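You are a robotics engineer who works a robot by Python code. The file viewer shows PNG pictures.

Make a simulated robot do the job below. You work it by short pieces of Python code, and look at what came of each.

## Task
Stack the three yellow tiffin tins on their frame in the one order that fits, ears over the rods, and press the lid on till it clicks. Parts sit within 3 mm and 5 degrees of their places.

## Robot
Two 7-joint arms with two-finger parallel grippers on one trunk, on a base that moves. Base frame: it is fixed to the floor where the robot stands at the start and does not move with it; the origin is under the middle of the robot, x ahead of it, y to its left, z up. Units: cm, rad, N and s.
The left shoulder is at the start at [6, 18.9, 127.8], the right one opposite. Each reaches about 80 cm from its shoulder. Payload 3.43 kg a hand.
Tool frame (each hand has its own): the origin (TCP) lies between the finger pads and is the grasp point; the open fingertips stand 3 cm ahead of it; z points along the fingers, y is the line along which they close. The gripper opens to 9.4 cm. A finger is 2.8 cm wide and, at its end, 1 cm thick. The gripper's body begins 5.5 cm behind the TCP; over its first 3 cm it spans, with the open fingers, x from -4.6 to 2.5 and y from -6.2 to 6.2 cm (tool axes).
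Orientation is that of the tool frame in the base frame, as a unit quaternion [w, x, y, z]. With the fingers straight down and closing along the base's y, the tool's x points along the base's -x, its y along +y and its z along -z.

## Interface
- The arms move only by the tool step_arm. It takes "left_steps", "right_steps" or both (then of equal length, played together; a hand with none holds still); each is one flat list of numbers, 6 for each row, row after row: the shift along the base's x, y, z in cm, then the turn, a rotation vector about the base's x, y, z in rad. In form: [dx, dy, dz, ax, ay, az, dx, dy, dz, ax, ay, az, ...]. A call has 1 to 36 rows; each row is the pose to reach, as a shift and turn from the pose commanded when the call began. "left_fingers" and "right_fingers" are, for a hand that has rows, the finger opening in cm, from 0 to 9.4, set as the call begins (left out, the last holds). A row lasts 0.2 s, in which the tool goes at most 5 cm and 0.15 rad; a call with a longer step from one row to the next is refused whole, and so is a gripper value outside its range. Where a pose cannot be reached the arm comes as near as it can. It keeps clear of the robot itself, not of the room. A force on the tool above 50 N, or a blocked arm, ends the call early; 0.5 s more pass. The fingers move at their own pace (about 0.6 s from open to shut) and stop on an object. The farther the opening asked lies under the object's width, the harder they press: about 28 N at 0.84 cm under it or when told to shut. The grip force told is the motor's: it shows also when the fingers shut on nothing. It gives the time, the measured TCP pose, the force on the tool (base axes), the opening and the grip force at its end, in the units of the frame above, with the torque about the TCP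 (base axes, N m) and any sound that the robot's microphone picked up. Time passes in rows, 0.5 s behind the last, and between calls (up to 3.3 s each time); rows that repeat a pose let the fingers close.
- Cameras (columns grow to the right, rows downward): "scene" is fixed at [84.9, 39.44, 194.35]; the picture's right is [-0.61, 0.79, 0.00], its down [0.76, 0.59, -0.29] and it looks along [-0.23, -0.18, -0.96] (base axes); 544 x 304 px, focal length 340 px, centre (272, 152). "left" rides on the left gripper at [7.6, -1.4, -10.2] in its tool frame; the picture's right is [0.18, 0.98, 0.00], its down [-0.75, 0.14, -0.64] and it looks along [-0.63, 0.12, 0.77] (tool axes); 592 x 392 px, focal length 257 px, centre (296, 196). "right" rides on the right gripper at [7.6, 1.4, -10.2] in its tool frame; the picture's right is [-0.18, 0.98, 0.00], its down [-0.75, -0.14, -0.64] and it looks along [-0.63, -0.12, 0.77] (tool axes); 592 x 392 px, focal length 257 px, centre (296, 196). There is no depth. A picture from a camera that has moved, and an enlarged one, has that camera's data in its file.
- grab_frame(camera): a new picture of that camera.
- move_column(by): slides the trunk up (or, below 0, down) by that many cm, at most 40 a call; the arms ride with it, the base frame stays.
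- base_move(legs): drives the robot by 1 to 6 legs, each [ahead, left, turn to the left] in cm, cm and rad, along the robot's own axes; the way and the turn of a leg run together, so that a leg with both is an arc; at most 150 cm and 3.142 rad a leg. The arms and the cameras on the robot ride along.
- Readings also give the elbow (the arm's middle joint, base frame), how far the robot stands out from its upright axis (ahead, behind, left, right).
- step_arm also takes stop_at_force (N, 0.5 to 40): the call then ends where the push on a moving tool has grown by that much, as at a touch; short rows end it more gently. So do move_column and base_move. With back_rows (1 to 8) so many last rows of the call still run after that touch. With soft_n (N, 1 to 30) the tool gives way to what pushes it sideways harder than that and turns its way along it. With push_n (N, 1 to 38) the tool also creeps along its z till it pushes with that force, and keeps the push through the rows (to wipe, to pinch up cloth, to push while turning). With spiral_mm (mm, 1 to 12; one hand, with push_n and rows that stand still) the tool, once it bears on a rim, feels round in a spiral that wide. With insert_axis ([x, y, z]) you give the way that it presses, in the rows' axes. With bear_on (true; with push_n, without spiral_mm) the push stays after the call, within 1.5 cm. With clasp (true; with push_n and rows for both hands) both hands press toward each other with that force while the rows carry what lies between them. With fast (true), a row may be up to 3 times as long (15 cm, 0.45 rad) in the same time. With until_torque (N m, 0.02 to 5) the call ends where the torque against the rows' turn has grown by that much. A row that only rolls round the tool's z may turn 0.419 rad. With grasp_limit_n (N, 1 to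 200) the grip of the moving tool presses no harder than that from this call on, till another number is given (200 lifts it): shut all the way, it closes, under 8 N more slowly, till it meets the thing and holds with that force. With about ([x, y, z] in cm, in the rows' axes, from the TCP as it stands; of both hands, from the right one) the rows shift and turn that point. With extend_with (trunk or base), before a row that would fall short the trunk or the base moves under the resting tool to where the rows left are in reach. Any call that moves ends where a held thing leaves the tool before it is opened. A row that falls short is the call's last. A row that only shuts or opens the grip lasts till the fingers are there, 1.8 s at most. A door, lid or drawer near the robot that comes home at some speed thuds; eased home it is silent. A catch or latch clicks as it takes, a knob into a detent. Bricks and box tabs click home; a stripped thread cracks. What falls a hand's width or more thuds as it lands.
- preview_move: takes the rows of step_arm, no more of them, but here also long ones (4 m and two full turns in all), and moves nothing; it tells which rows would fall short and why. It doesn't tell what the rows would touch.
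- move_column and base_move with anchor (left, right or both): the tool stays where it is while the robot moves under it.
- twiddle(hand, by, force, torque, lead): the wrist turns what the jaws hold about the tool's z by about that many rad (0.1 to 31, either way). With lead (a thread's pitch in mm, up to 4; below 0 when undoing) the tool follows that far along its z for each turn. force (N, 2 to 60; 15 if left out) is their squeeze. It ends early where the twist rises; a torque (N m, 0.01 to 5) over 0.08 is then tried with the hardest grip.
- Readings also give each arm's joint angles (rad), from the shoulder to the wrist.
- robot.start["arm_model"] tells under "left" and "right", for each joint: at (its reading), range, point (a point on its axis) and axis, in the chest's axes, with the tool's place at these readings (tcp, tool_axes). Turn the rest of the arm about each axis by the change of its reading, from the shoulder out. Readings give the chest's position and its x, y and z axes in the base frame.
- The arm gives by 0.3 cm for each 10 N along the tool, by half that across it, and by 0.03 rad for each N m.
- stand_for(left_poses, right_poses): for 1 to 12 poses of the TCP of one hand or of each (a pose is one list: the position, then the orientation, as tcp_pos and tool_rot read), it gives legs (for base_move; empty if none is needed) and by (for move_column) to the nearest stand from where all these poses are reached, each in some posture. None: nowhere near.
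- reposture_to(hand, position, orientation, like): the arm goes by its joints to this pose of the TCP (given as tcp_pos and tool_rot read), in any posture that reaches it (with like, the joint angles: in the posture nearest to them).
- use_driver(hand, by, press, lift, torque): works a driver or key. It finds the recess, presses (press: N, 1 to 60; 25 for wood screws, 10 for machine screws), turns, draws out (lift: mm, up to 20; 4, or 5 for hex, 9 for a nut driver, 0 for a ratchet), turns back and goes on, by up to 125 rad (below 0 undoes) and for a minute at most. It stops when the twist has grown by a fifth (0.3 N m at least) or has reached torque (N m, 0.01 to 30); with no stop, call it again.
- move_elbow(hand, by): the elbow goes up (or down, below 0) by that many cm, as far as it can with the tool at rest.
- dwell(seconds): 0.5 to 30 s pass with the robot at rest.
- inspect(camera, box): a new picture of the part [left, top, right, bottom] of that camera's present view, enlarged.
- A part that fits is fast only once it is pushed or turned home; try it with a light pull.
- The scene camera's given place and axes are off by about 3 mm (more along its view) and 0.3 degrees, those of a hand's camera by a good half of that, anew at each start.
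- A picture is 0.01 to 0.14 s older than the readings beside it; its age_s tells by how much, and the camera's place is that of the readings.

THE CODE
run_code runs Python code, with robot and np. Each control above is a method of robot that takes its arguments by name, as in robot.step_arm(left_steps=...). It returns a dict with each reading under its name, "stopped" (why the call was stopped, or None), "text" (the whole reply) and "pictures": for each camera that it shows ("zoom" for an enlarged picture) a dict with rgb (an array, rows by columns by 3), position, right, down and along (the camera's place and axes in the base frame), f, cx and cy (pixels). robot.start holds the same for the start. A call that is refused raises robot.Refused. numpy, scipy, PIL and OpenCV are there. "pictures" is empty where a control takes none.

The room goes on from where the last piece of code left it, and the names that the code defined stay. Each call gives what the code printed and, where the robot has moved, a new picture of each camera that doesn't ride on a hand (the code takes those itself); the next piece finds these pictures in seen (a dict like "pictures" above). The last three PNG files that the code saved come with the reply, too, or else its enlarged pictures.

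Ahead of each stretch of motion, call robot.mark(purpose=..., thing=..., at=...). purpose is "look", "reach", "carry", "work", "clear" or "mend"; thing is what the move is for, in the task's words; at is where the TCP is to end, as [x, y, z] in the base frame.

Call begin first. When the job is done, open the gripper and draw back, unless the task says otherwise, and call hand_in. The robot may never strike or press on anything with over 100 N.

Request:
begin()

```text
The code runs in /workdir/runs/start0.
time_s: 0.0
left_tcp_pos: [41.46, 31.68, 109.84]
left_tool_rot: [0.0, -0.001, 1.0, -0.001]
left_contact_force: [0.4, 0.1, 0.7]
left_moment: [-0.02, -0.02, 0.01]
left_finger_gap: 9.42
left_gripper_force: 0.1
left_joint angles: [0.347, 0.435, 0.314, 1.826, 0.002, 0.565, -0.351]
left_elbow: [24.53, 25.81, 151.51]
right_tcp_pos: [34.78, -3.05, 106.61]
right_tool_rot: [-0.001, 0.0, 1.0, 0.0]
right_contact_force: [-0.3, 0.2, -1.0]
right_moment: [0.0, 0.01, 0.03]
right_finger_gap: 9.39
right_gripper_force: 0.1
right_joint angles: [-0.503, 0.382, 0.421, 1.967, 0.0, 0.37, 0.504]
right_elbow: [23.36, -9.33, 151.28]
trunk travel left (down, up): [-85.0, 14.0]
robot x, y, heading: [0.37, -0.58, 0.002]
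stands out: [46.6, 23.0, 38.0, 27.7]
chest position: [0.03, 0.15, 127.76]
chest axes: [[1.0, 0.0, -0.0015], [0.0, 1.0, -0.0009], [0.0015, 0.0009, 1.0]]
at 0 s; pictures: scene
```

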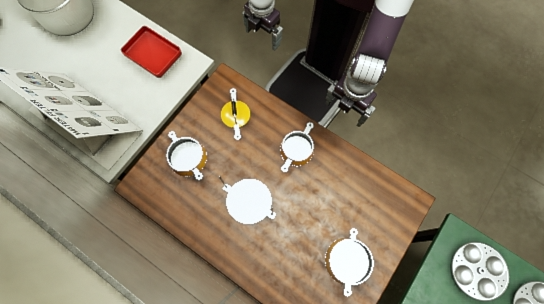

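```python
from PIL import Image
import json
print(robot.start.keys())
print({k:v for k,v in robot.start['pictures']['scene'].items() if k!='rgb'})
print(robot.start['arm_model'])
def save(p,name,s=1):
    im=Image.fromarray(np.asarray(p['rgb']).astype(np.uint8))
    if s!=1: im=im.resize((int(im.width*s),int(im.height*s)),Image.LANCZOS)
    im.save(name)
L0=robot.grab_frame(camera='left'); R0=robot.grab_frame(camera='right')
print(L0['text'])
save(L0['pictures']['left'],'l0.png',2); save(R0['pictures']['right'],'r0.png',2)
Z=robot.inspect(camera='scene',box=[140,70,400,304])
print({k:v for k,v in Z['pictures']['zoom'].items() if k!='rgb'},Z['pictures']['zoom']['rgb'].shape)
save(Z['pictures']['zoom'],'z0.png')
```

```text
dict_keys(['stopped', 'text', 'time_s', 'left_tcp_pos', 'left_tool_rot', 'left_contact_force', 'left_moment', 'left_finger_gap', 'left_gripper_force', 'left_joint angles', 'left_elbow', 'right_tcp_pos', 'right_tool_rot', 'right_contact_force', 'right_moment', 'right_finger_gap', 'right_gripper_force', 'right_joint angles', 'right_elbow', 'trunk travel left (down, up)', 'robot x, y, heading', 'stands out', 'chest position', 'chest axes', 'pictures', 'arm_model'])
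{'position': array([ 84.9 ,  39.44, 194.35]), 'right': array([-0.6133,  0.7899,  0.    ]), 'down': array([ 0.755 ,  0.5862, -0.2939]), 'along': array([-0.2321, -0.1802, -0.9558]), 'f': 340.3, 'cx': 272.0, 'cy': 152.0, 'age_s': 0.09}
{'left': {'at': [0.34767, 0.43529, 0.31398, 1.82561, 0.00227, 0.56479, -0.35011], 'range': [[-2.25147, 2.25147], [-0.31416, 2.70526], [-0.45379, 1.65806], [0.03491, 2.56563], [-2.86234, 2.86234], [-2.00713, 0.95993], [-3.00197, 3.00197]], 'point': [[5.83, 18.78, -9.93], [5.81, 18.77, 0.07], [12.08, 21.04, 14.47], [24.62, 25.58, 23.76], [31.75, 28.17, 18.33], [41.06, 31.55, 2.83], [41.08, 31.55, -4.17]], 'axis': [[-0.0015, -0.0009, 1.0], [-0.3408, 0.9401, 0.0003], [-0.3408, 0.9401, 0.0003], [-0.3408, 0.9401, 0.0003], [-0.5061, -0.1837, 0.8427], [-0.3426, 0.9395, -0.0009], [-0.0038, -0.0004, 1.0]], 'slides': [False, False, False, False, False, False, False], 'tcp': [41.14, 31.56, -17.67], 'tool_axes': [[-1.0, 0.0005, -0.0038], [0.0005, 1.0, 0.0004], [0.0038, 0.0004, -1.0]]}, 'right': {'at': [-0.50318, 0.3824, 0.42132, 1.96734, -0.0007, 0.37001, 0.5037], 'range': [[-2.25147, 2.25147], [-0.31416, 2.70526], [-0.45379, 1.65806], [0.03491, 2.56563], [-2.86234, 2.86234], [-2.00713, 0.95993], [-3.00197, 3.00197]], 'point': [[5.83, -18.99, -9.97], [5.81, -18.99, 0.03], [10.98, -16.15, 14.77], [23.09, -9.49, 23.32], [28.68, -6.41, 16.52], [34.54, -3.18, -0.62], [34.55, -3.18, -7.62]], 'axis': [[0.0015, 0.0009, -1.0], [-0.4822, 0.876, 0.0], [-0.4822, 0.876, 0.0], [-0.4822, 0.876, 0.0], [0.3186, 0.1754, -0.9315], [-0.4828, 0.8758, -0.0002], [0.002, 0.0009, -1.0]], 'slides': [False, False, False, False, False, False, False], 'tcp': [34.58, -3.16, -21.12], 'tool_axes': [[-1.0, -0.0001, -0.002], [-0.0001, 1.0, 0.0009], [0.002, 0.0009, -1.0]]}}
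taken
{'position': array([ 84.9 ,  39.44, 194.35]), 'right': array([-0.6133,  0.7899,  0.    ]), 'down': array([ 0.755 ,  0.5862, -0.2939]), 'along': array([-0.2321, -0.1802, -0.9558]), 'f': 442.1, 'cx': 274.6, 'cy': 106.5, 'age_s': 0.09} (304, 544, 3)
at 0 s; pictures: l0.png, r0.png, z0.png
```

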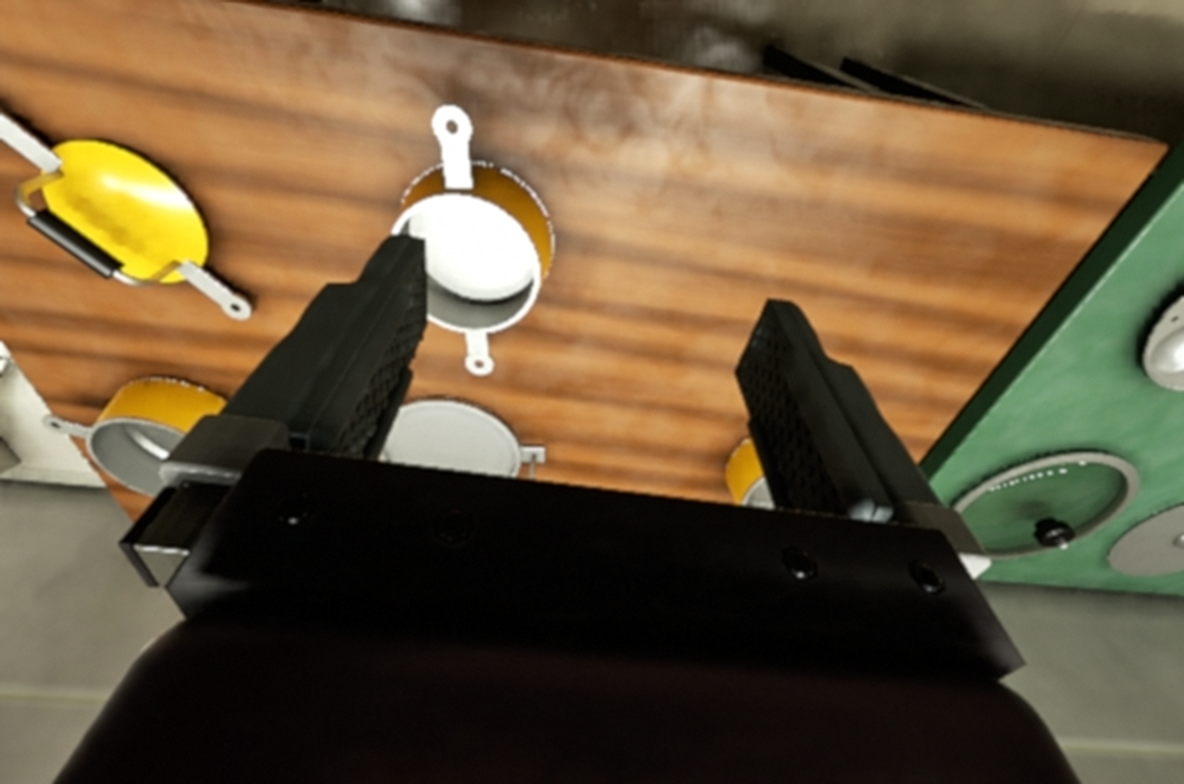

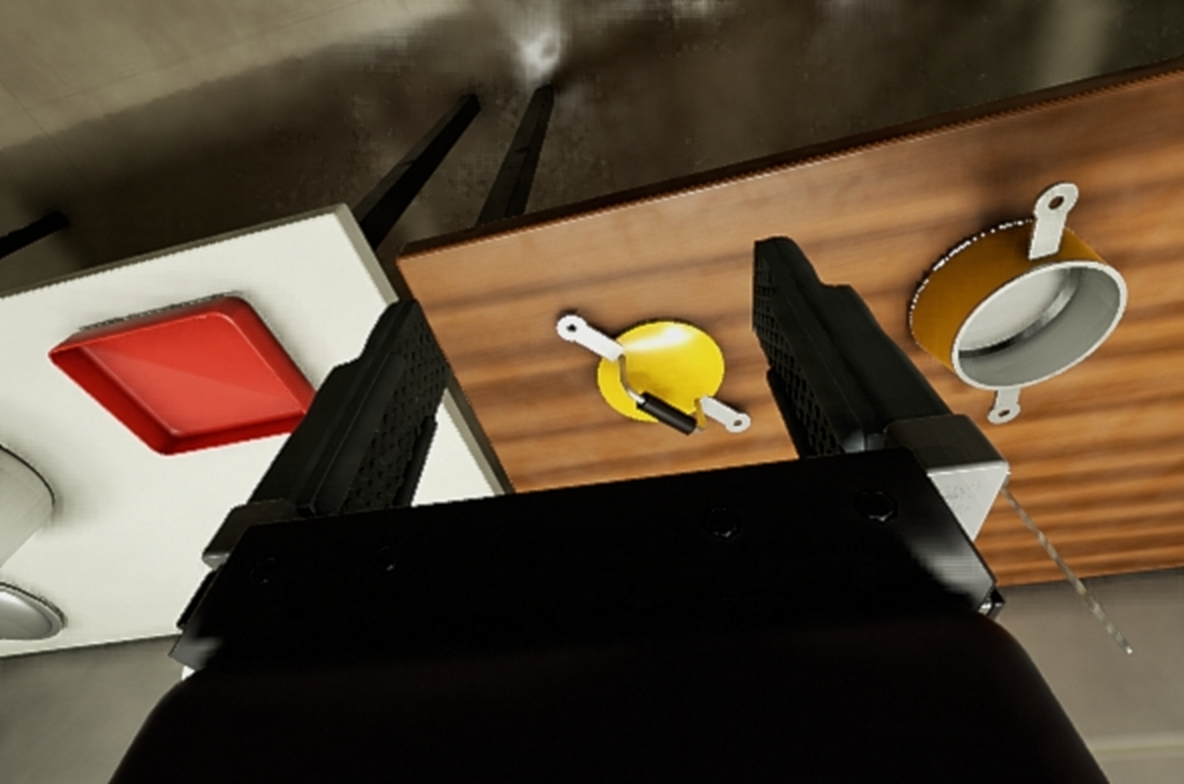

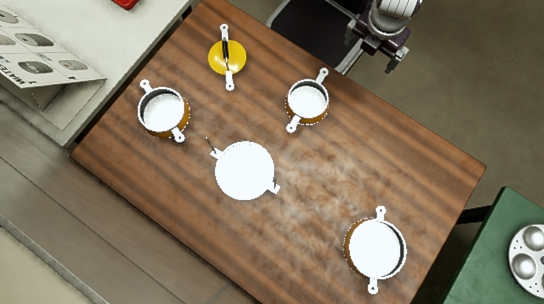

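```python
def zoom(cam,cx,cy,w=None,h=None):
    if w is None:
        w,h=(90.6,50.6) if cam=='scene' else (98.6,65.3)
    r=robot.inspect(camera=cam,box=[cx-w/2,cy-h/2,cx+w/2,cy+h/2])
    return r['pictures']['zoom']
S={}
for n,(x,y) in dict(lid=(235,114),small=(297,147),mid=(186,156),frame=(248,199),big=(351,262)).items():
    S[n]=zoom('scene',x,y,126,70.4)
    print(n,S[n]['f'],S[n]['cx'],S[n]['cy'],S[n]['rgb'].shape)
def mont(ps,name,s=2,cols=1):
    ims=[Image.fromarray(np.asarray(p['rgb']).astype(np.uint8)) for p in ps]
    w,h=int(ims[0].width*s),int(ims[0].height*s)
    rows=(len(ims)+cols-1)//cols
    M=Image.new('RGB',(w*cols,h*rows))
    for i,im in enumerate(ims): M.paste(im.resize((w,h),Image.LANCZOS),((i%cols)*w,(i//cols)*h))
    M.save(name)
mont([S['lid'],S['small']],'a.png'); mont([S['mid'],S['big']],'b.png'); mont([S['frame']],'c.png')
```

```text
lid 1469.1 431.7 316.1 (304, 544, 3)
small 1469.1 164.1 173.6 (304, 544, 3)
mid 1469.1 643.3 134.7 (304, 544, 3)
frame 1469.1 375.6 -50.9 (304, 544, 3)
big 1469.1 -69.1 -322.9 (304, 544, 3)
at 0 s; pictures: a.png, b.png, c.png
```

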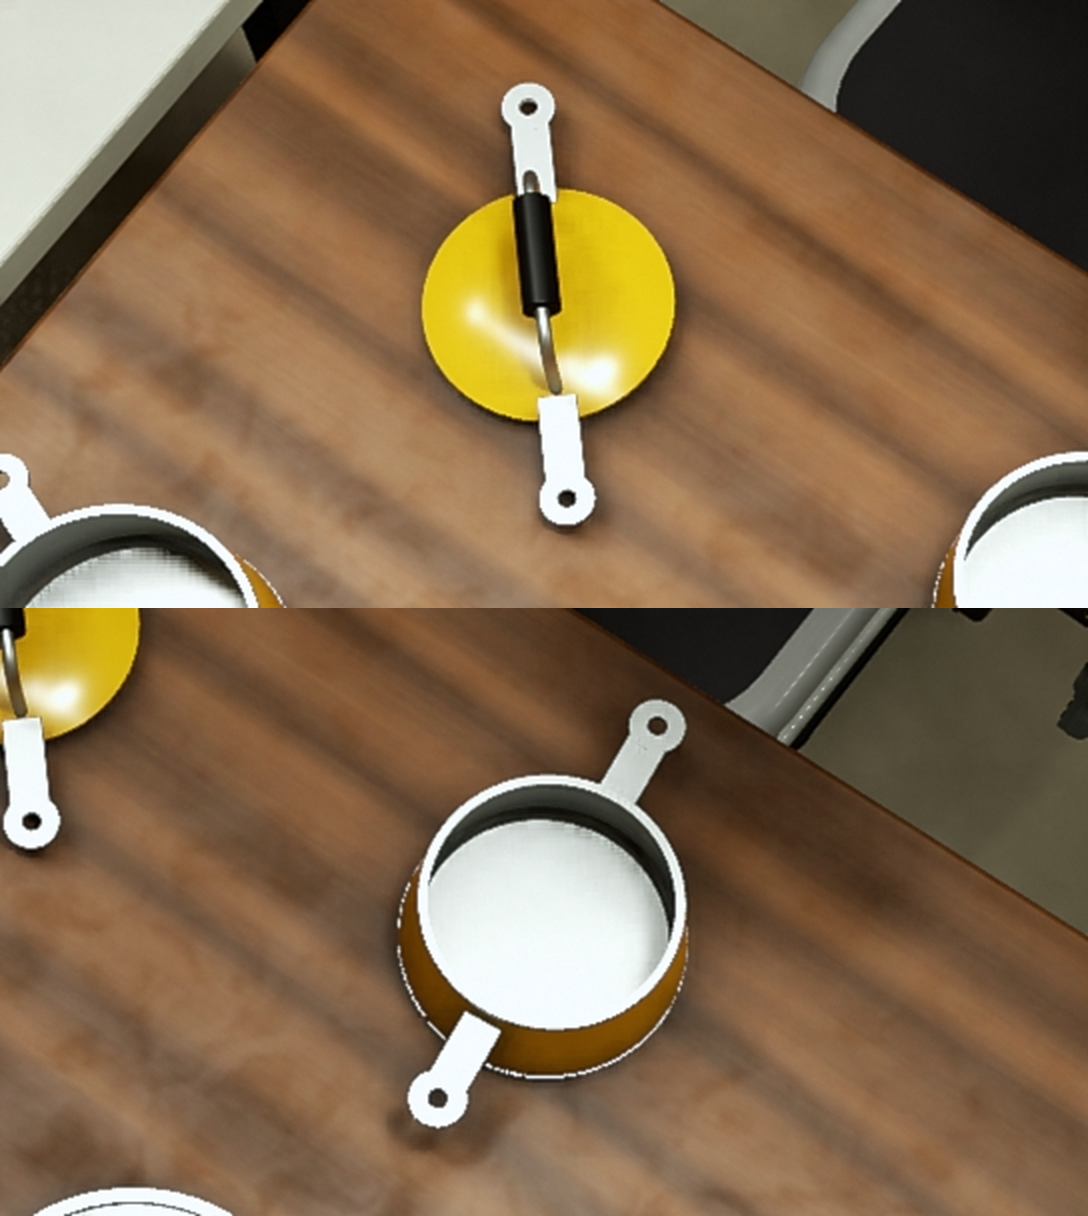

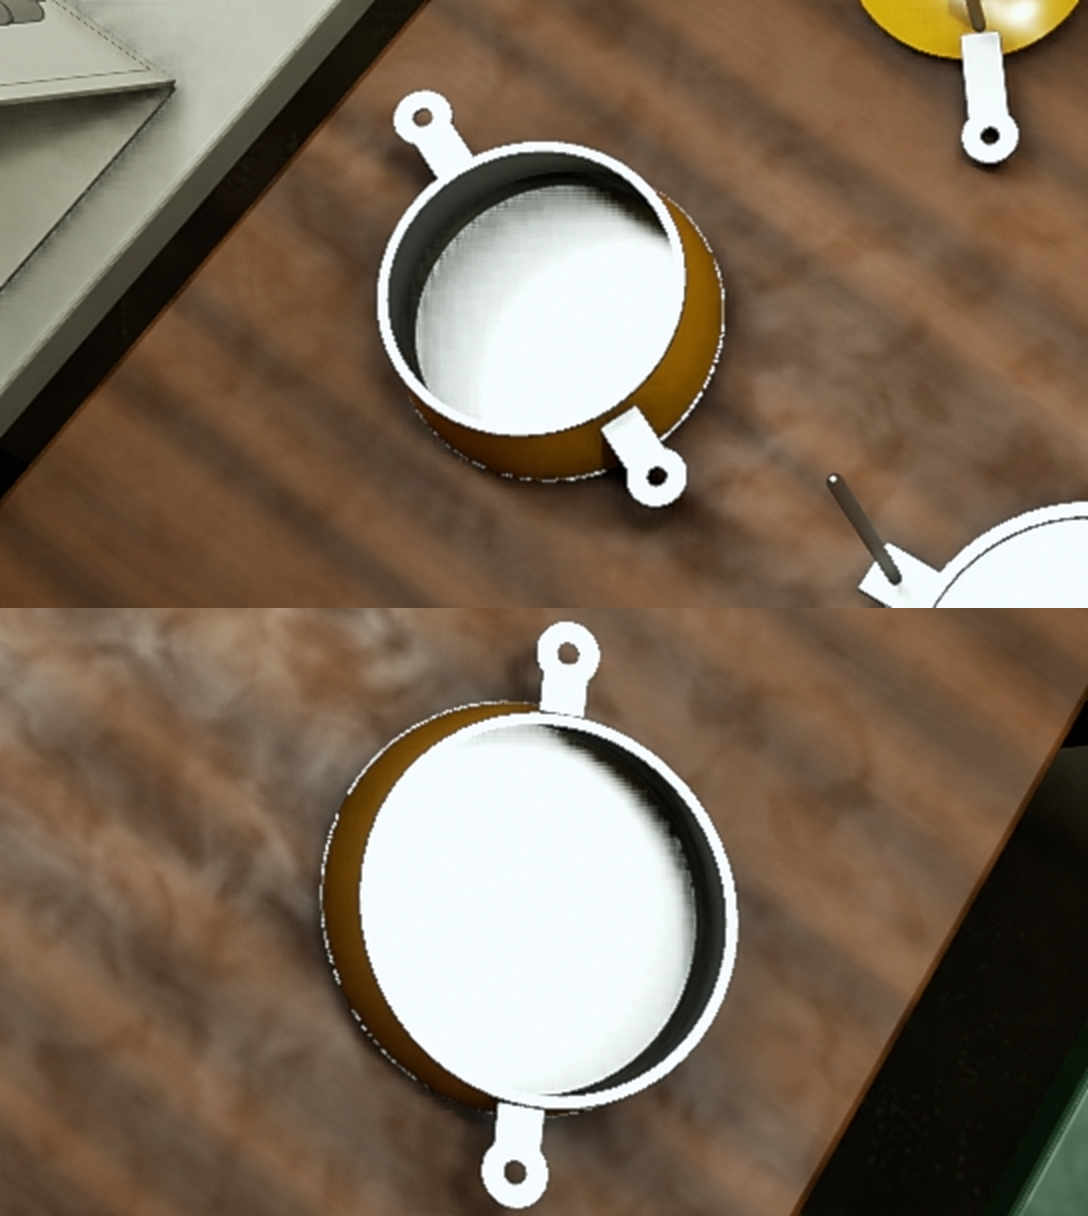

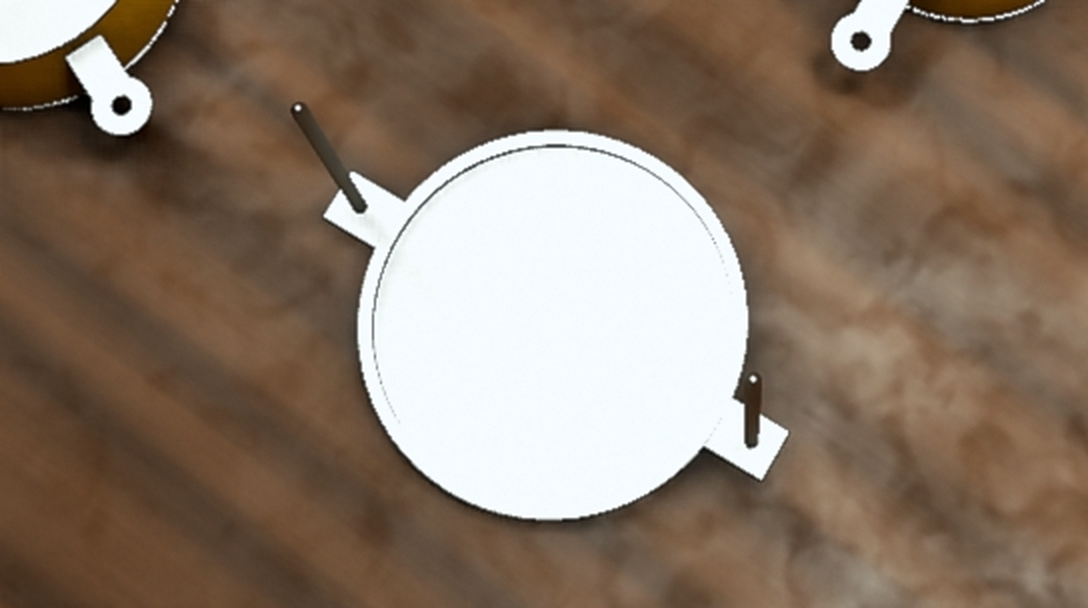

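```python
H={}
H['l_small']=zoom('left',238,120,222,147)
H['l_lid']=zoom('left',74,106,148,98)
H['l_mid']=zoom('left',74,215,148,98)
H['l_frame']=zoom('left',232,215,110,73)
H['r_small']=zoom('right',500,152,184,122)
H['r_lid']=zoom('right',328,186,120,79.5)
H['r_rod']=zoom('right',525,285,134,89)
for k,v in H.items(): print(k,v['f'],v['cx'],v['cy'],v['rgb'].shape)
mont([H['l_small'],H['r_small']],'a.png'); mont([H['l_lid'],H['r_lid']],'b.png'); mont([H['l_mid'],H['l_frame'],H['r_rod']],'c.png',1.5)
```

```text
l_small 685.5 450.7 398.7 (392, 592, 3)
l_lid 1028.2 1184.0 556.0 (392, 592, 3)
l_mid 1028.2 1184.0 120.0 (392, 592, 3)
l_frame 1380.3 639.7 94.0 (392, 592, 3)
r_small 825.9 -359.1 337.4 (392, 592, 3)
r_lid 1265.9 138.4 245.2 (392, 592, 3)
r_rod 1132.2 -711.7 -196.0 (392, 592, 3)
at 0 s; pictures: a.png, b.png, c.png
```

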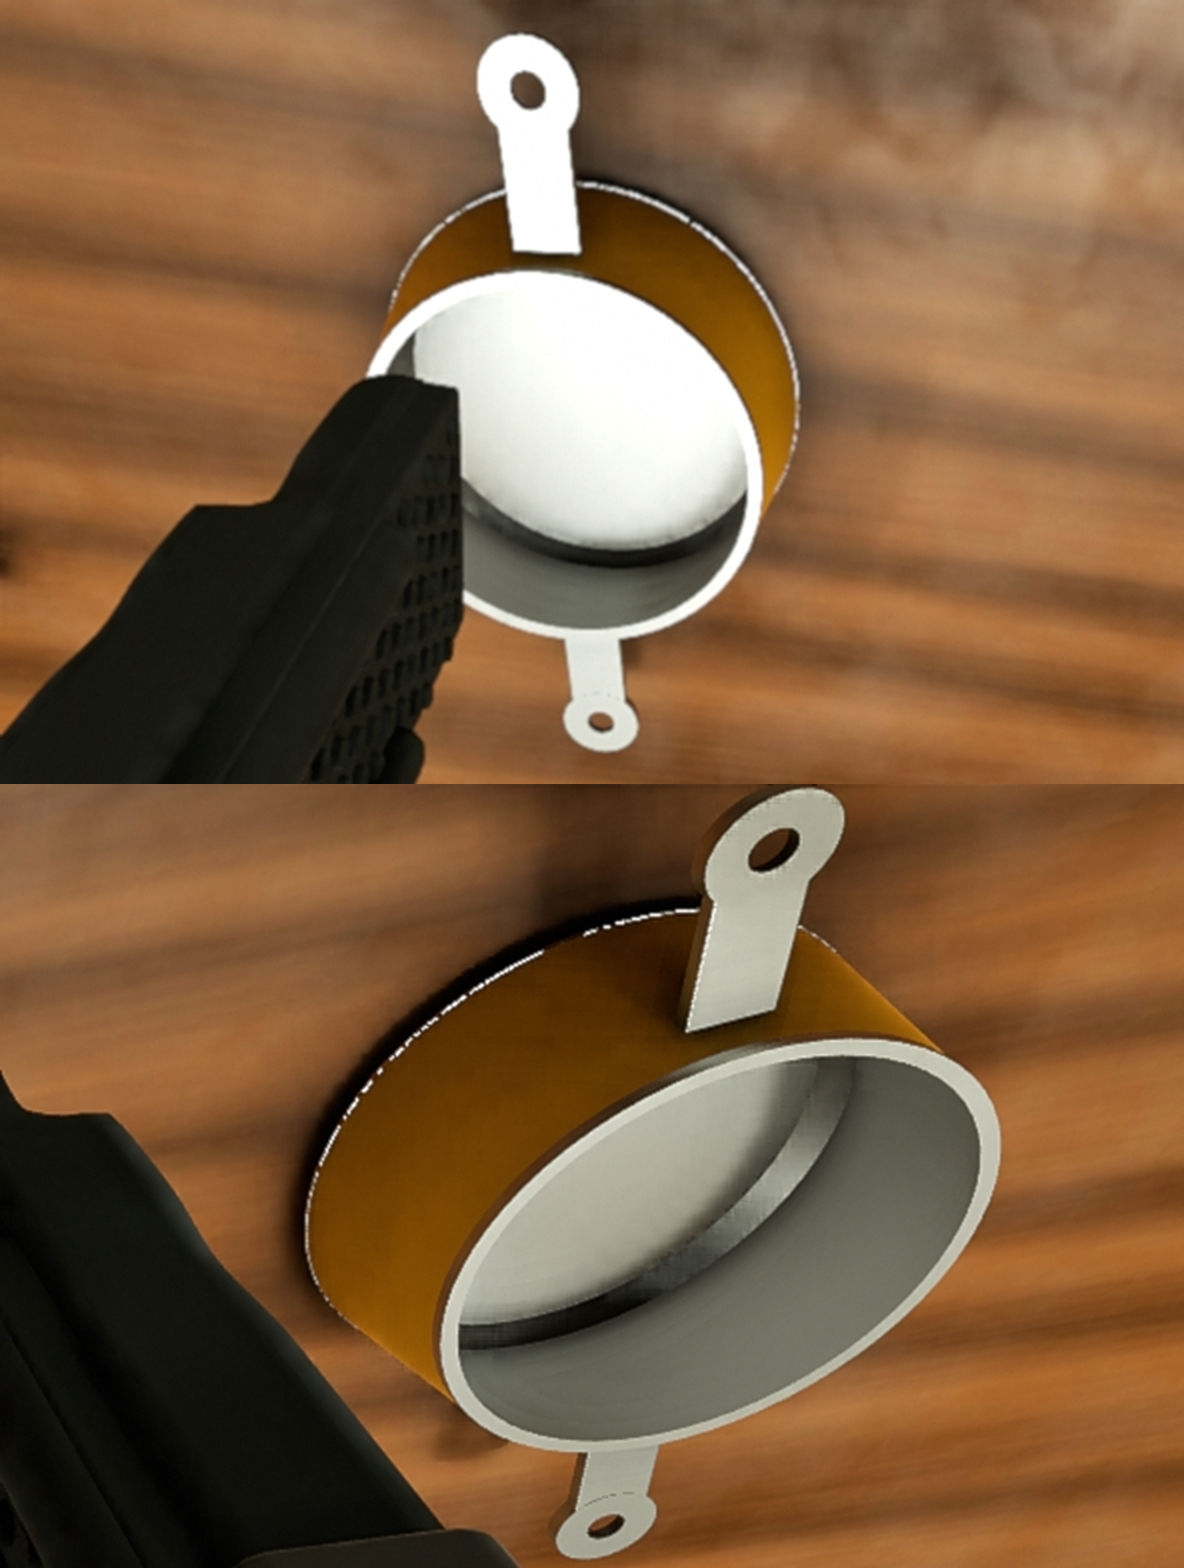

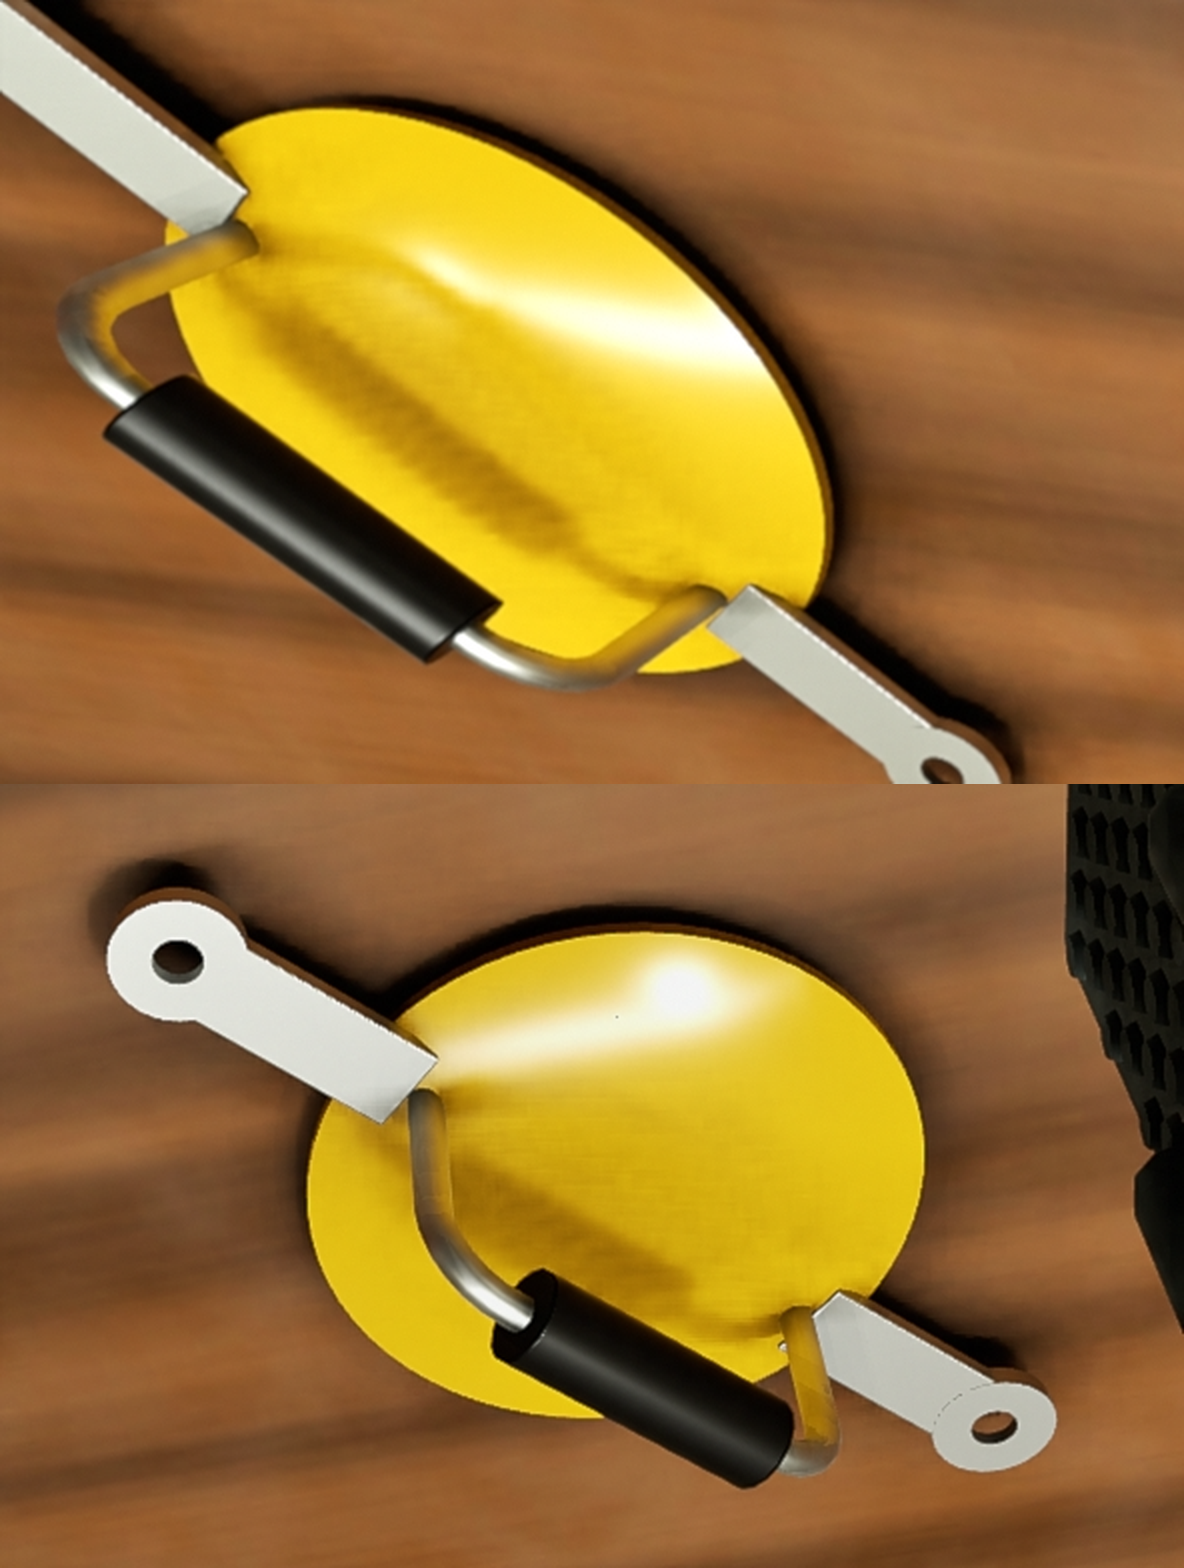

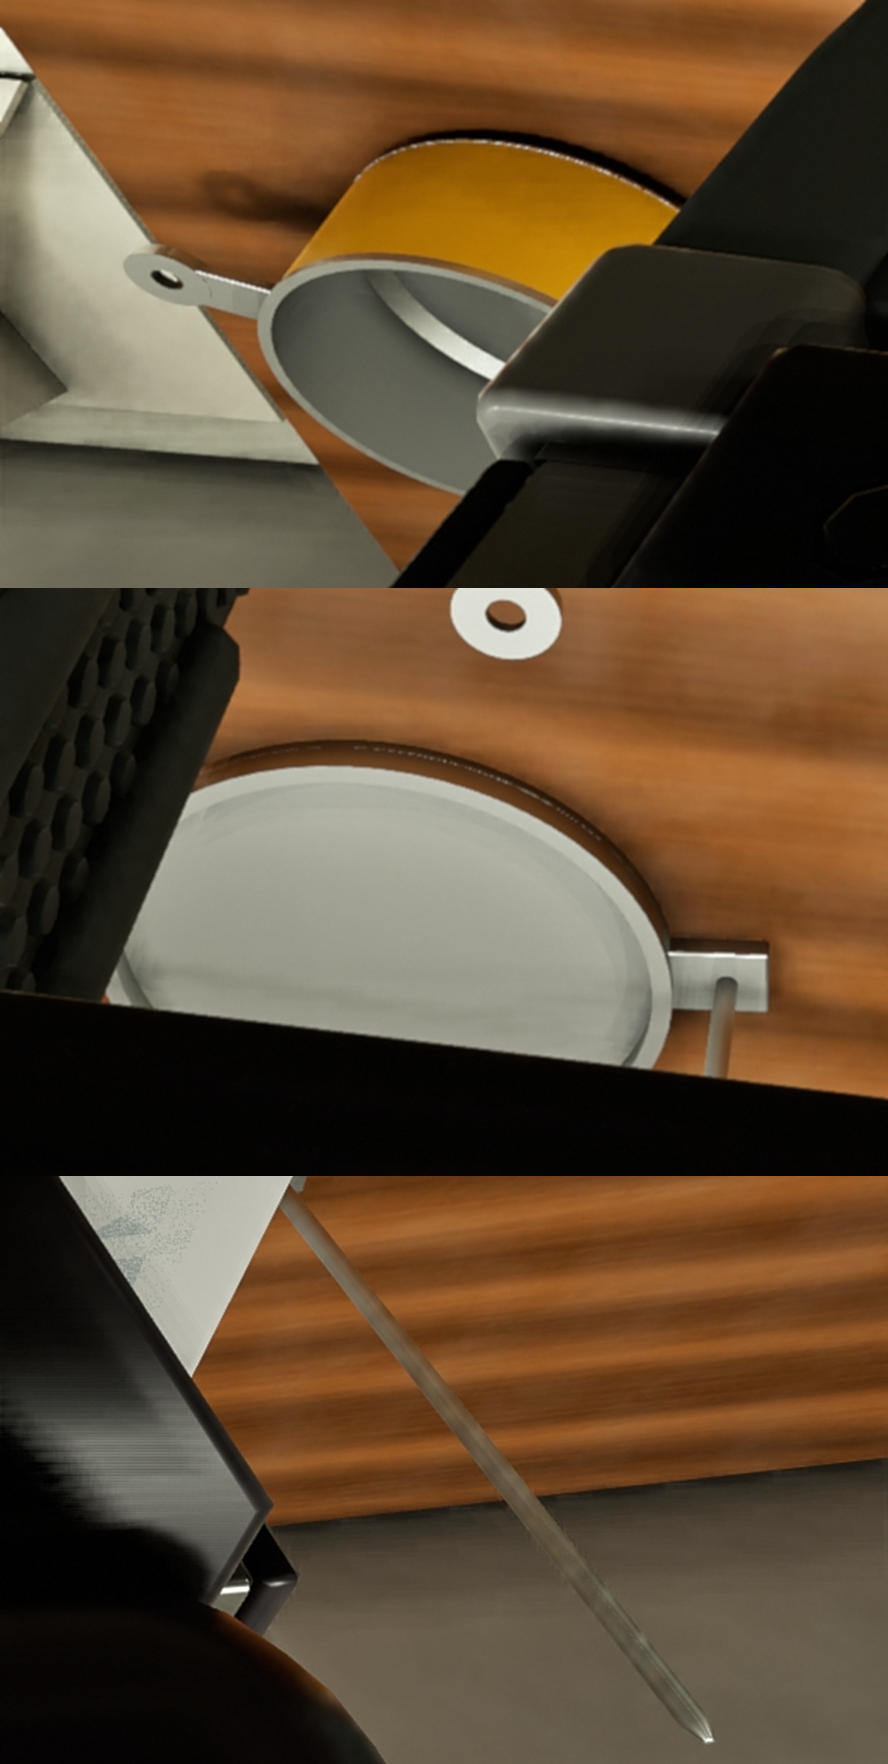

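```python
np.set_printoptions(precision=3,suppress=True,linewidth=150)
def ray(p,u,v):
    d=np.array(p['along'])+np.array(p['right'])*(u-p['cx'])/p['f']+np.array(p['down'])*(v-p['cy'])/p['f']
    return np.array(p['position'],float),d/np.linalg.norm(d)
def proj(p,X):
    d=np.asarray(X,float)-p['position']
    z=d@np.array(p['along'])
    return np.stack([p['cx']+p['f']*(d@np.array(p['right']))/z,p['cy']+p['f']*(d@np.array(p['down']))/z],-1)
def onz(p,u,v,z):
    o,d=ray(p,u,v); return o+d*(z-o[2])/d[2]
def tri(obs):
    A=np.zeros((3,3));b=np.zeros(3);rs=[]
    for p,u,v in obs:
        o,d=ray(p,u,v);M=np.eye(3)-np.outer(d,d);A+=M;b+=M@o;rs.append((o,M))
    X=np.linalg.solve(A,b)
    return X,np.array([np.linalg.norm(M@(X-o)) for o,M in rs])
print('small near',tri([(S['small'],657/2,(725-608)/2),(H['l_small'],528/2,90/2),(H['r_small'],773/2,(850-784)/2)]))
print('small far',tri([(S['small'],438/2,(1098-608)/2),(H['l_small'],601/2,721/2),(H['r_small'],605/2,(1525-784)/2)]))
print('lid near',tri([(S['lid'],528/2,106/2),(H['r_lid'],177/2,(961-784)/2)]))
print('lid far',tri([(S['lid'],567/2,498/2),(H['r_lid'],994/2,(1427-784)/2),(H['l_lid'],942/2,773/2)]))
print('mid R',tri([(S['mid'],423/2,117/2),(H['l_mid'],166/1.5,279/1.5)]))
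print('rod L base',tri([(S['frame'],751/2,443/2),(H['l_frame'],727/1.5,(983-588)/1.5)]))
print('rod L tip',tri([(S['frame'],753/2,379/2),(H['r_rod'],709/1.5,(1741-1176)/1.5)]))
print('rod R tip',tri([(S['frame'],298/2,107/2),(H['r_rod'],709/1.5,(1741-1176)/1.5)]))
print('handle a',tri([(S['lid'],532/2,196/2),(H['r_lid'],524/2,(1316-784)/2),(H['l_lid'],146/2,405/2)]))
print('handle b',tri([(S['lid'],542/2,308/2),(H['l_lid'],465/2,632/2)]))
```

```text
small near (array([43.059, 23.416, 86.121]), array([0.087, 0.2  , 0.139]))
small far (array([60.578, 25.783, 86.192]), array([0.039, 0.075, 0.1  ]))
lid near (array([48.336, -6.95 , 83.196]), array([0.186, 0.186]))
lid far (array([60.749,  5.464, 83.277]), array([0.181, 0.125, 0.123]))
mid R (array([ 74.387, -11.488,  86.479]), array([0.15, 0.15]))
rod L base (array([74.698, 31.562, 82.437]), array([0.049, 0.049]))
rod L tip (array([74.642, 31.446, 99.378]), array([0.082, 0.082]))
rod R tip (array([ 72.707,  21.138, 102.9  ]), array([7.373, 7.373]))
handle a (array([52.69 , -2.426, 87.674]), array([0.184, 0.142, 0.117]))
handle b (array([56.104,  0.997, 87.557]), array([0.136, 0.136]))
at 0 s; pictures: none, as the robot has not moved
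```

```python
sc=robot.start['pictures']['scene']
for n,uv in dict(c1=(222,64),c2=(434,199),c3=(116,189),c4=(375,303)).items(): print(n,onz(sc,*uv,81.9))
for z in (86.2,86.5):
    a=onz(S['mid'],423/2,117/2,z);b=onz(S['mid'],657/2,476/2,z);print('mid',a,b,np.linalg.norm(a-b),(a+b)/2)
    a=onz(S['big'],568/2,(653-608)/2,z);b=onz(S['big'],515/2,(1172-608)/2,z);print('big',a,b,np.linalg.norm(a-b),(a+b)/2)
    a=onz(S['small'],657/2,(725-608)/2,z);b=onz(S['small'],438/2,(1098-608)/2,z);print('small',a,b,np.linalg.norm(a-b),(a+b)/2)
a=onz(S['frame'],298/2,107/2,99.4);b=onz(S['frame'],753/2,379/2,99.4);print('tips',a,b,np.linalg.norm(a-b),(a+b)/2)
a=onz(S['frame'],360/2,208/2,82.4);b=onz(S['frame'],751/2,443/2,82.4);print('rodbase',a,b,np.linalg.norm(a-b),(a+b)/2)
mont([zoom('scene',330,70,200,112),zoom('scene',352,90,126,70.4)],'a.png')
```

```text
c1 [ 41.798 -17.801  81.9  ]
c2 [37.524 70.678 81.9  ]
c3 [ 99.829 -15.042  81.9  ]
c4 [76.337 72.464 81.9  ]
mid [ 74.436 -11.472  86.2  ] [79.629  5.3   86.2  ] 17.557915494022595 [77.033 -3.086 86.2  ]
big [63.584 55.002 86.2  ] [79.118 63.22  86.2  ] 17.57315123892729 [71.351 59.111 86.2  ]
small [43.173 23.471 86.2  ] [60.56  25.817 86.2  ] 17.544208344353002 [51.867 24.644 86.2  ]
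mid [ 74.466 -11.331  86.5  ] [79.643  5.395 86.5  ] 17.509211151459425 [77.054 -2.968 86.5  ]
big [63.644 54.959 86.5  ] [79.134 63.154 86.5  ] 17.52440463354886 [71.389 59.057 86.5  ]
small [43.289 23.515 86.5  ] [60.628 25.855 86.5  ] 17.49554202439641 [51.958 24.685 86.5  ]
tips [76.749 14.127 99.4  ] [74.597 31.515 99.4  ] 17.520614939592797 [75.673 22.821 99.4  ]
rodbase [76.864 14.077 82.4  ] [74.698 31.51  82.4  ] 17.5671414406294 [75.781 22.794 82.4  ]
at 0 s; pictures: a.png
```

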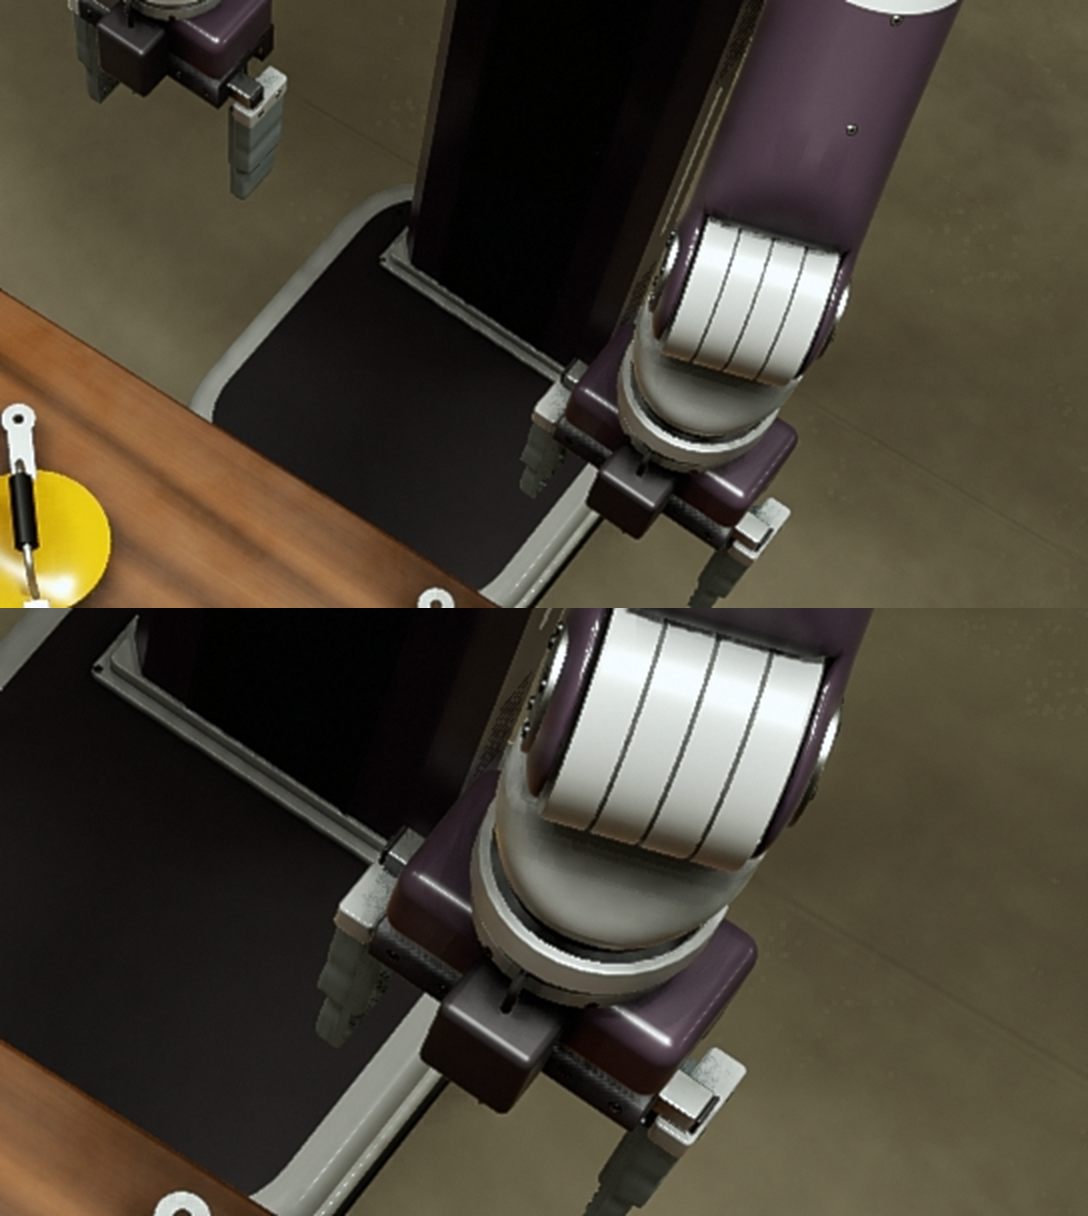

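```python
import cv2
from scipy.optimize import least_squares
from scipy.ndimage import map_coordinates
def fitc(pts_obs,x0,fixz=None):
    # pts_obs: list of (pic,[(u,v)...])
    def res(x):
        z=fixz if fixz is not None else x[3]
        r=[]
        for p,pts in pts_obs:
            for u,v in pts:
                X=onz(p,u,v,z); r.append(np.hypot(X[0]-x[0],X[1]-x[1])-x[2])
        return np.array(r)
    s=least_squares(res,x0,loss='soft_l1',f_scale=0.03); return s.x,np.std(s.fun)
def h(pts,oy=0,s=2): return [(x/s,(y-oy)/s) for x,y in pts]
# outer rim
sm_s=h([(552,776),(417,900),(686,905),(552,1030),(456,806),(648,815),(650,992)],608)
sm_l=h([(535,269),(763,490),(600,638),(367,378),(700,335),(700,605),(465,604)])
sm_r=h([(845,1039),(1000,1150),(440,1335),(578,1452),(640,1103),(880,1335)],784)
print('small rim all',fitc([(S['small'],sm_s),(H['l_small'],sm_l),(H['r_small'],sm_r)],[52,24.6,5,86.7]))
for nm,p,pts in (('s',S['small'],sm_s),('l',H['l_small'],sm_l),('r',H['r_small'],sm_r)): print(nm,fitc([(p,pts)],[52,24.6,5],86.7))
bs=h([(398,940),(687,950),(550,1079),(430,1025),(650,1037)],608)
bl=h([(590,183),(799,400),(400,280),(700,224),(770,310),(450,217),(785,475)])
br=h([(690,910),(305,1230),(400,1052),(540,952),(835,950),(330,1305)],784)
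print('small base all',fitc([(S['small'],bs),(H['l_small'],bl),(H['r_small'],br)],[52,24.6,5,82.3]))
for nm,p,pts in (('s',S['small'],bs),('l',H['l_small'],bl),('r',H['r_small'],br)): print(nm,fitc([(p,pts)],[52,24.6,5],82.2))
print('mid rim',fitc([(S['mid'],h([(540,141),(377,300),(687,280),(520,436),(430,186),(640,385),(640,175),(420,400)]))],[77,-3,6],86.8))
print('mid base',fitc([(S['mid'],h([(724,315),(550,481),(670,197),(665,440),(420,415),(480,468)]))],[77,-3,6],82.2))
print('big rim',fitc([(S['big'],h([(540,712),(360,890),(738,925),(565,1110),(680,780),(420,762),(430,1050),(690,1055)],608))],[71,59,6],86.8))
print('big base',fitc([(S['big'],h([(321,890),(500,701),(380,760),(370,1035),(450,1098)],608))],[71,59,6],82.2))
print('frame outer',fitc([(S['frame'],h([(556,129),(358,330),(748,322),(550,520),(690,180),(410,460)]))],[75,22,6],83))
print('frame inner',fitc([(S['frame'],h([(556,146),(373,330),(730,285),(400,425),(440,190),(680,195)]))],[75,22,6],83))
print('lid',fitc([(S['lid'],h([(422,305),(675,300),(570,189),(525,420),(640,385),(460,222)]))],[54,0,5],82.7))
```

```text
small rim all (array([51.871, 24.633,  5.179, 87.166]), np.float64(0.1297182198007917))
s (array([51.743, 24.59 ,  5.19 ]), np.float64(0.05145244205298085))
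l (array([51.89 , 24.53 ,  5.296]), np.float64(0.05828180398694507))
r (array([52.392, 25.055,  5.249]), np.float64(0.02256275787840356))
small base all (array([51.83 , 24.602,  5.917, 82.676]), np.float64(0.11131898119709085))
s (array([51.876, 24.667,  5.784]), np.float64(0.01397961981846414))
l (array([51.779, 24.571,  5.922]), np.float64(0.04472642663771643))
r (array([52.185, 24.848,  5.906]), np.float64(0.017351932559925773))
mid rim (array([77.009, -3.207,  5.897]), np.float64(0.02381089939045823))
mid base (array([77.033, -3.162,  6.541]), np.float64(0.04132710560746371))
big rim (array([71.333, 59.252,  6.549]), np.float64(0.06570058715896185))
big base (array([71.323, 59.169,  7.189]), np.float64(0.07925994066727128))
frame outer (array([75.712, 22.805,  7.43 ]), np.float64(0.027049840777718628))
frame inner (array([75.801, 22.891,  6.858]), np.float64(0.01615113674522415))
lid (array([54.543, -0.542,  5.222]), np.float64(0.031432221759174296))
at 0 s; pictures: none, as the robot has not moved
```

```python
from scipy.spatial.transform import Rotation as Rot
AM=robot.start['arm_model']
def fk(hand,q):
    m=AM[hand];R=np.eye(3);t=np.zeros(3);pts=[]
    for i in range(7):
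        a=np.array(m['axis'][i]);a/=np.linalg.norm(a);p=np.array(m['point'][i])
        pts.append(R@p+t)
        Ri=Rot.from_rotvec(a*(q[i]-m['at'][i])).as_matrix()
        t=R@(p-Ri@p)+t;R=R@Ri
    return R@np.array(m['tcp'])+t,R@np.array(m['tool_axes']).T,pts
def q2R(q): return Rot.from_quat([q[1],q[2],q[3],q[0]]).as_matrix()
def R2q(R):
    q=Rot.from_matrix(R).as_quat();return [float(q[3]),float(q[0]),float(q[1]),float(q[2])]
def dirv(a): return np.array([np.cos(np.radians(a)),np.sin(np.radians(a)),0])
def Rz(a): return Rot.from_euler('z',a,degrees=True).as_matrix()
R0_=np.diag([-1.,1,-1])
def pinch(hand,c,inward,r,z,lean=8.5):
    n=dirv(inward);l=np.radians(lean)
    zt=-np.array([0,0,1.])*np.cos(l)-n*np.sin(l)
    y=n*np.cos(l)-np.array([0,0,1.])*np.sin(l)
    if hand=='right': y=-y
    R=np.stack([np.cross(y,zt),y,zt],1)
    return np.array([c[0],c[1],z])-n*r,R
def ik(hand,P,R,chest,q0=None):
    m=AM[hand];rg=np.array(m['range']);q0=np.array(m['at']) if q0 is None else q0
    def res(q):
        p,Rr,_=fk(hand,q)
        return np.r_[p+chest-P,30*Rot.from_matrix(Rr@R.T).as_rotvec(),0.15*((q-rg.mean(1))/(rg[:,1]-rg[:,0])*2)**3]
    s=least_squares(res,q0,bounds=(rg[:,0]+1e-3,rg[:,1]-1e-3))
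    return s.x,np.linalg.norm(s.fun[:6]),np.minimum(s.x-rg[:,0],rg[:,1]-s.x).min()
F=np.array([75.73,22.81])
poses={'left':[pinch('left',(71.35,59.15),117.9,6.35,87),pinch('left',(71.35,59.15),117.9,6.35,102),pinch('left',F,7.07,6.35,102),pinch('left',F,7.07,6.35,87.5),
 pinch('left',(51.87,24.64),97.7,5,87),pinch('left',(51.87,24.64),97.7,5,100),pinch('left',F,7.07,5,106),pinch('left',F,7.07,5,96)],
'right':[pinch('right',(77.03,-3.1),-17.2,5.7,87),pinch('right',(77.03,-3.1),-17.2,5.7,100),pinch('right',F,7.07,5.7,103),pinch('right',F,7.07,5.7,92),
 (np.array([54.5,-0.6,88.5]),Rz(45)@R0_),(np.array([*F,108]),Rz(97)@R0_),(np.array([*F,102]),Rz(97)@R0_)]}
for ch in ([20,22,127.8],[24,24,127.8],[27,24,127.8],[24,24,136],[27,24,136]):
    print(ch)
    for hd in poses:
        o=[ik(hd,P,R,np.array(ch)) for P,R in poses[hd]]
        print('  ',hd,' '.join('%.1f/%.2f'%(e,m) for q,e,m in o))
print(robot.stand_for(left_poses=[list(map(float,P))+R2q(R) for P,R in poses['left']],right_poses=[list(map(float,P))+R2q(R) for P,R in poses['right']]))
```

```text
[20, 22, 127.8]
   left 0.0/0.38 0.0/0.26 0.0/0.09 0.0/0.22 0.0/0.58 0.0/0.71 0.1/0.00 0.0/0.12
   right 0.0/0.26 0.0/0.15 0.0/0.03 0.0/0.15 0.0/0.89 0.2/0.00 0.0/0.08
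[24, 24, 127.8]
   left 0.0/0.56 0.0/0.40 0.0/0.20 0.0/0.35 0.0/0.44 0.0/0.70 0.0/0.09 0.0/0.24
   right 0.0/0.41 0.0/0.28 0.0/0.18 0.0/0.33 0.0/0.80 0.0/0.14 0.0/0.25
[27, 24, 127.8]
   left 0.0/0.65 0.0/0.48 0.0/0.29 0.0/0.45 0.0/0.30 0.0/0.61 0.0/0.18 0.0/0.34
   right 0.0/0.52 0.0/0.37 0.0/0.27 0.0/0.43 0.0/0.73 0.0/0.23 0.0/0.34
[24, 24, 136]
   left 0.0/0.55 0.0/0.51 0.0/0.31 0.0/0.33 0.0/0.40 0.0/0.55 0.0/0.22 0.0/0.30
   right 0.0/0.40 0.0/0.38 0.0/0.30 0.0/0.36 0.0/0.89 0.0/0.28 0.0/0.35
[27, 24, 136]
   left 0.0/0.65 0.0/0.60 0.0/0.40 0.0/0.45 0.0/0.26 0.0/0.41 0.0/0.32 0.0/0.41
   right 0.0/0.52 0.0/0.48 0.0/0.40 0.0/0.47 0.0/0.84 0.0/0.38 0.0/0.46
{'stopped': None, 'text': 'legs: [[30.0, 15.0, 0.0]]\nby: 10.0', 'legs': [[30.0, 15.0, 0.0]], 'by': 10.0, 'pictures': {}}
at 0 s; pictures: scene
```

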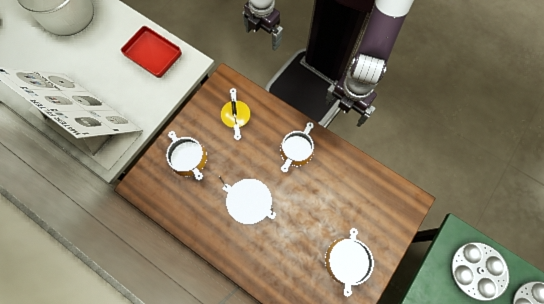

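```python
ST0=robot.start
Pb,Rb=pinch('left',(71.35,59.15),117.9,6.35,87.2)
robot.mark(purpose='reach',thing='largest yellow tiffin tin',at=[round(float(x),1) for x in Pb])
r=robot.base_move(legs=[[24,23.5,0]])
print(r['text'])
last=r
L1=robot.grab_frame(camera='left')['pictures']['left']; R1=robot.grab_frame(camera='right')['pictures']['right']
save(L1,'l.png',2);save(R1,'r.png',2)
ST1=r
```

```text
time_s: 2.8
left_tcp_pos: [65.44, 55.4, 109.77]
left_tool_rot: [0.0, 0.002, 1.0, 0.0]
left_contact_force: [-0.8, 0.0, -0.6]
left_moment: [0.01, -0.02, 0.02]
left_finger_gap: 9.42
left_gripper_force: 0.0
left_joint angles: [0.349, 0.435, 0.314, 1.826, 0.003, 0.565, -0.353]
left_elbow: [48.83, 49.08, 151.27]
right_tcp_pos: [58.74, 20.74, 106.54]
right_tool_rot: [-0.002, 0.001, 1.0, -0.001]
right_contact_force: [-0.5, 0.0, 0.2]
right_moment: [-0.01, -0.01, -0.01]
right_finger_gap: 9.39
right_gripper_force: 0.0
right_joint angles: [-0.504, 0.382, 0.421, 1.967, -0.002, 0.372, 0.506]
right_elbow: [47.21, 14.43, 150.96]
trunk travel left (down, up): [-85.0, 14.0]
robot x, y, heading: [24.06, 23.6, -0.002]
stands out: [46.6, 25.3, 38.0, 27.7]
chest position: [23.94, 23.87, 127.73]
chest axes: [[1.0, -0.003, -0.0016], [0.003, 1.0, -0.001], [0.0016, 0.001, 1.0]]
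at 3 s; pictures: scene, l.png, r.png
```

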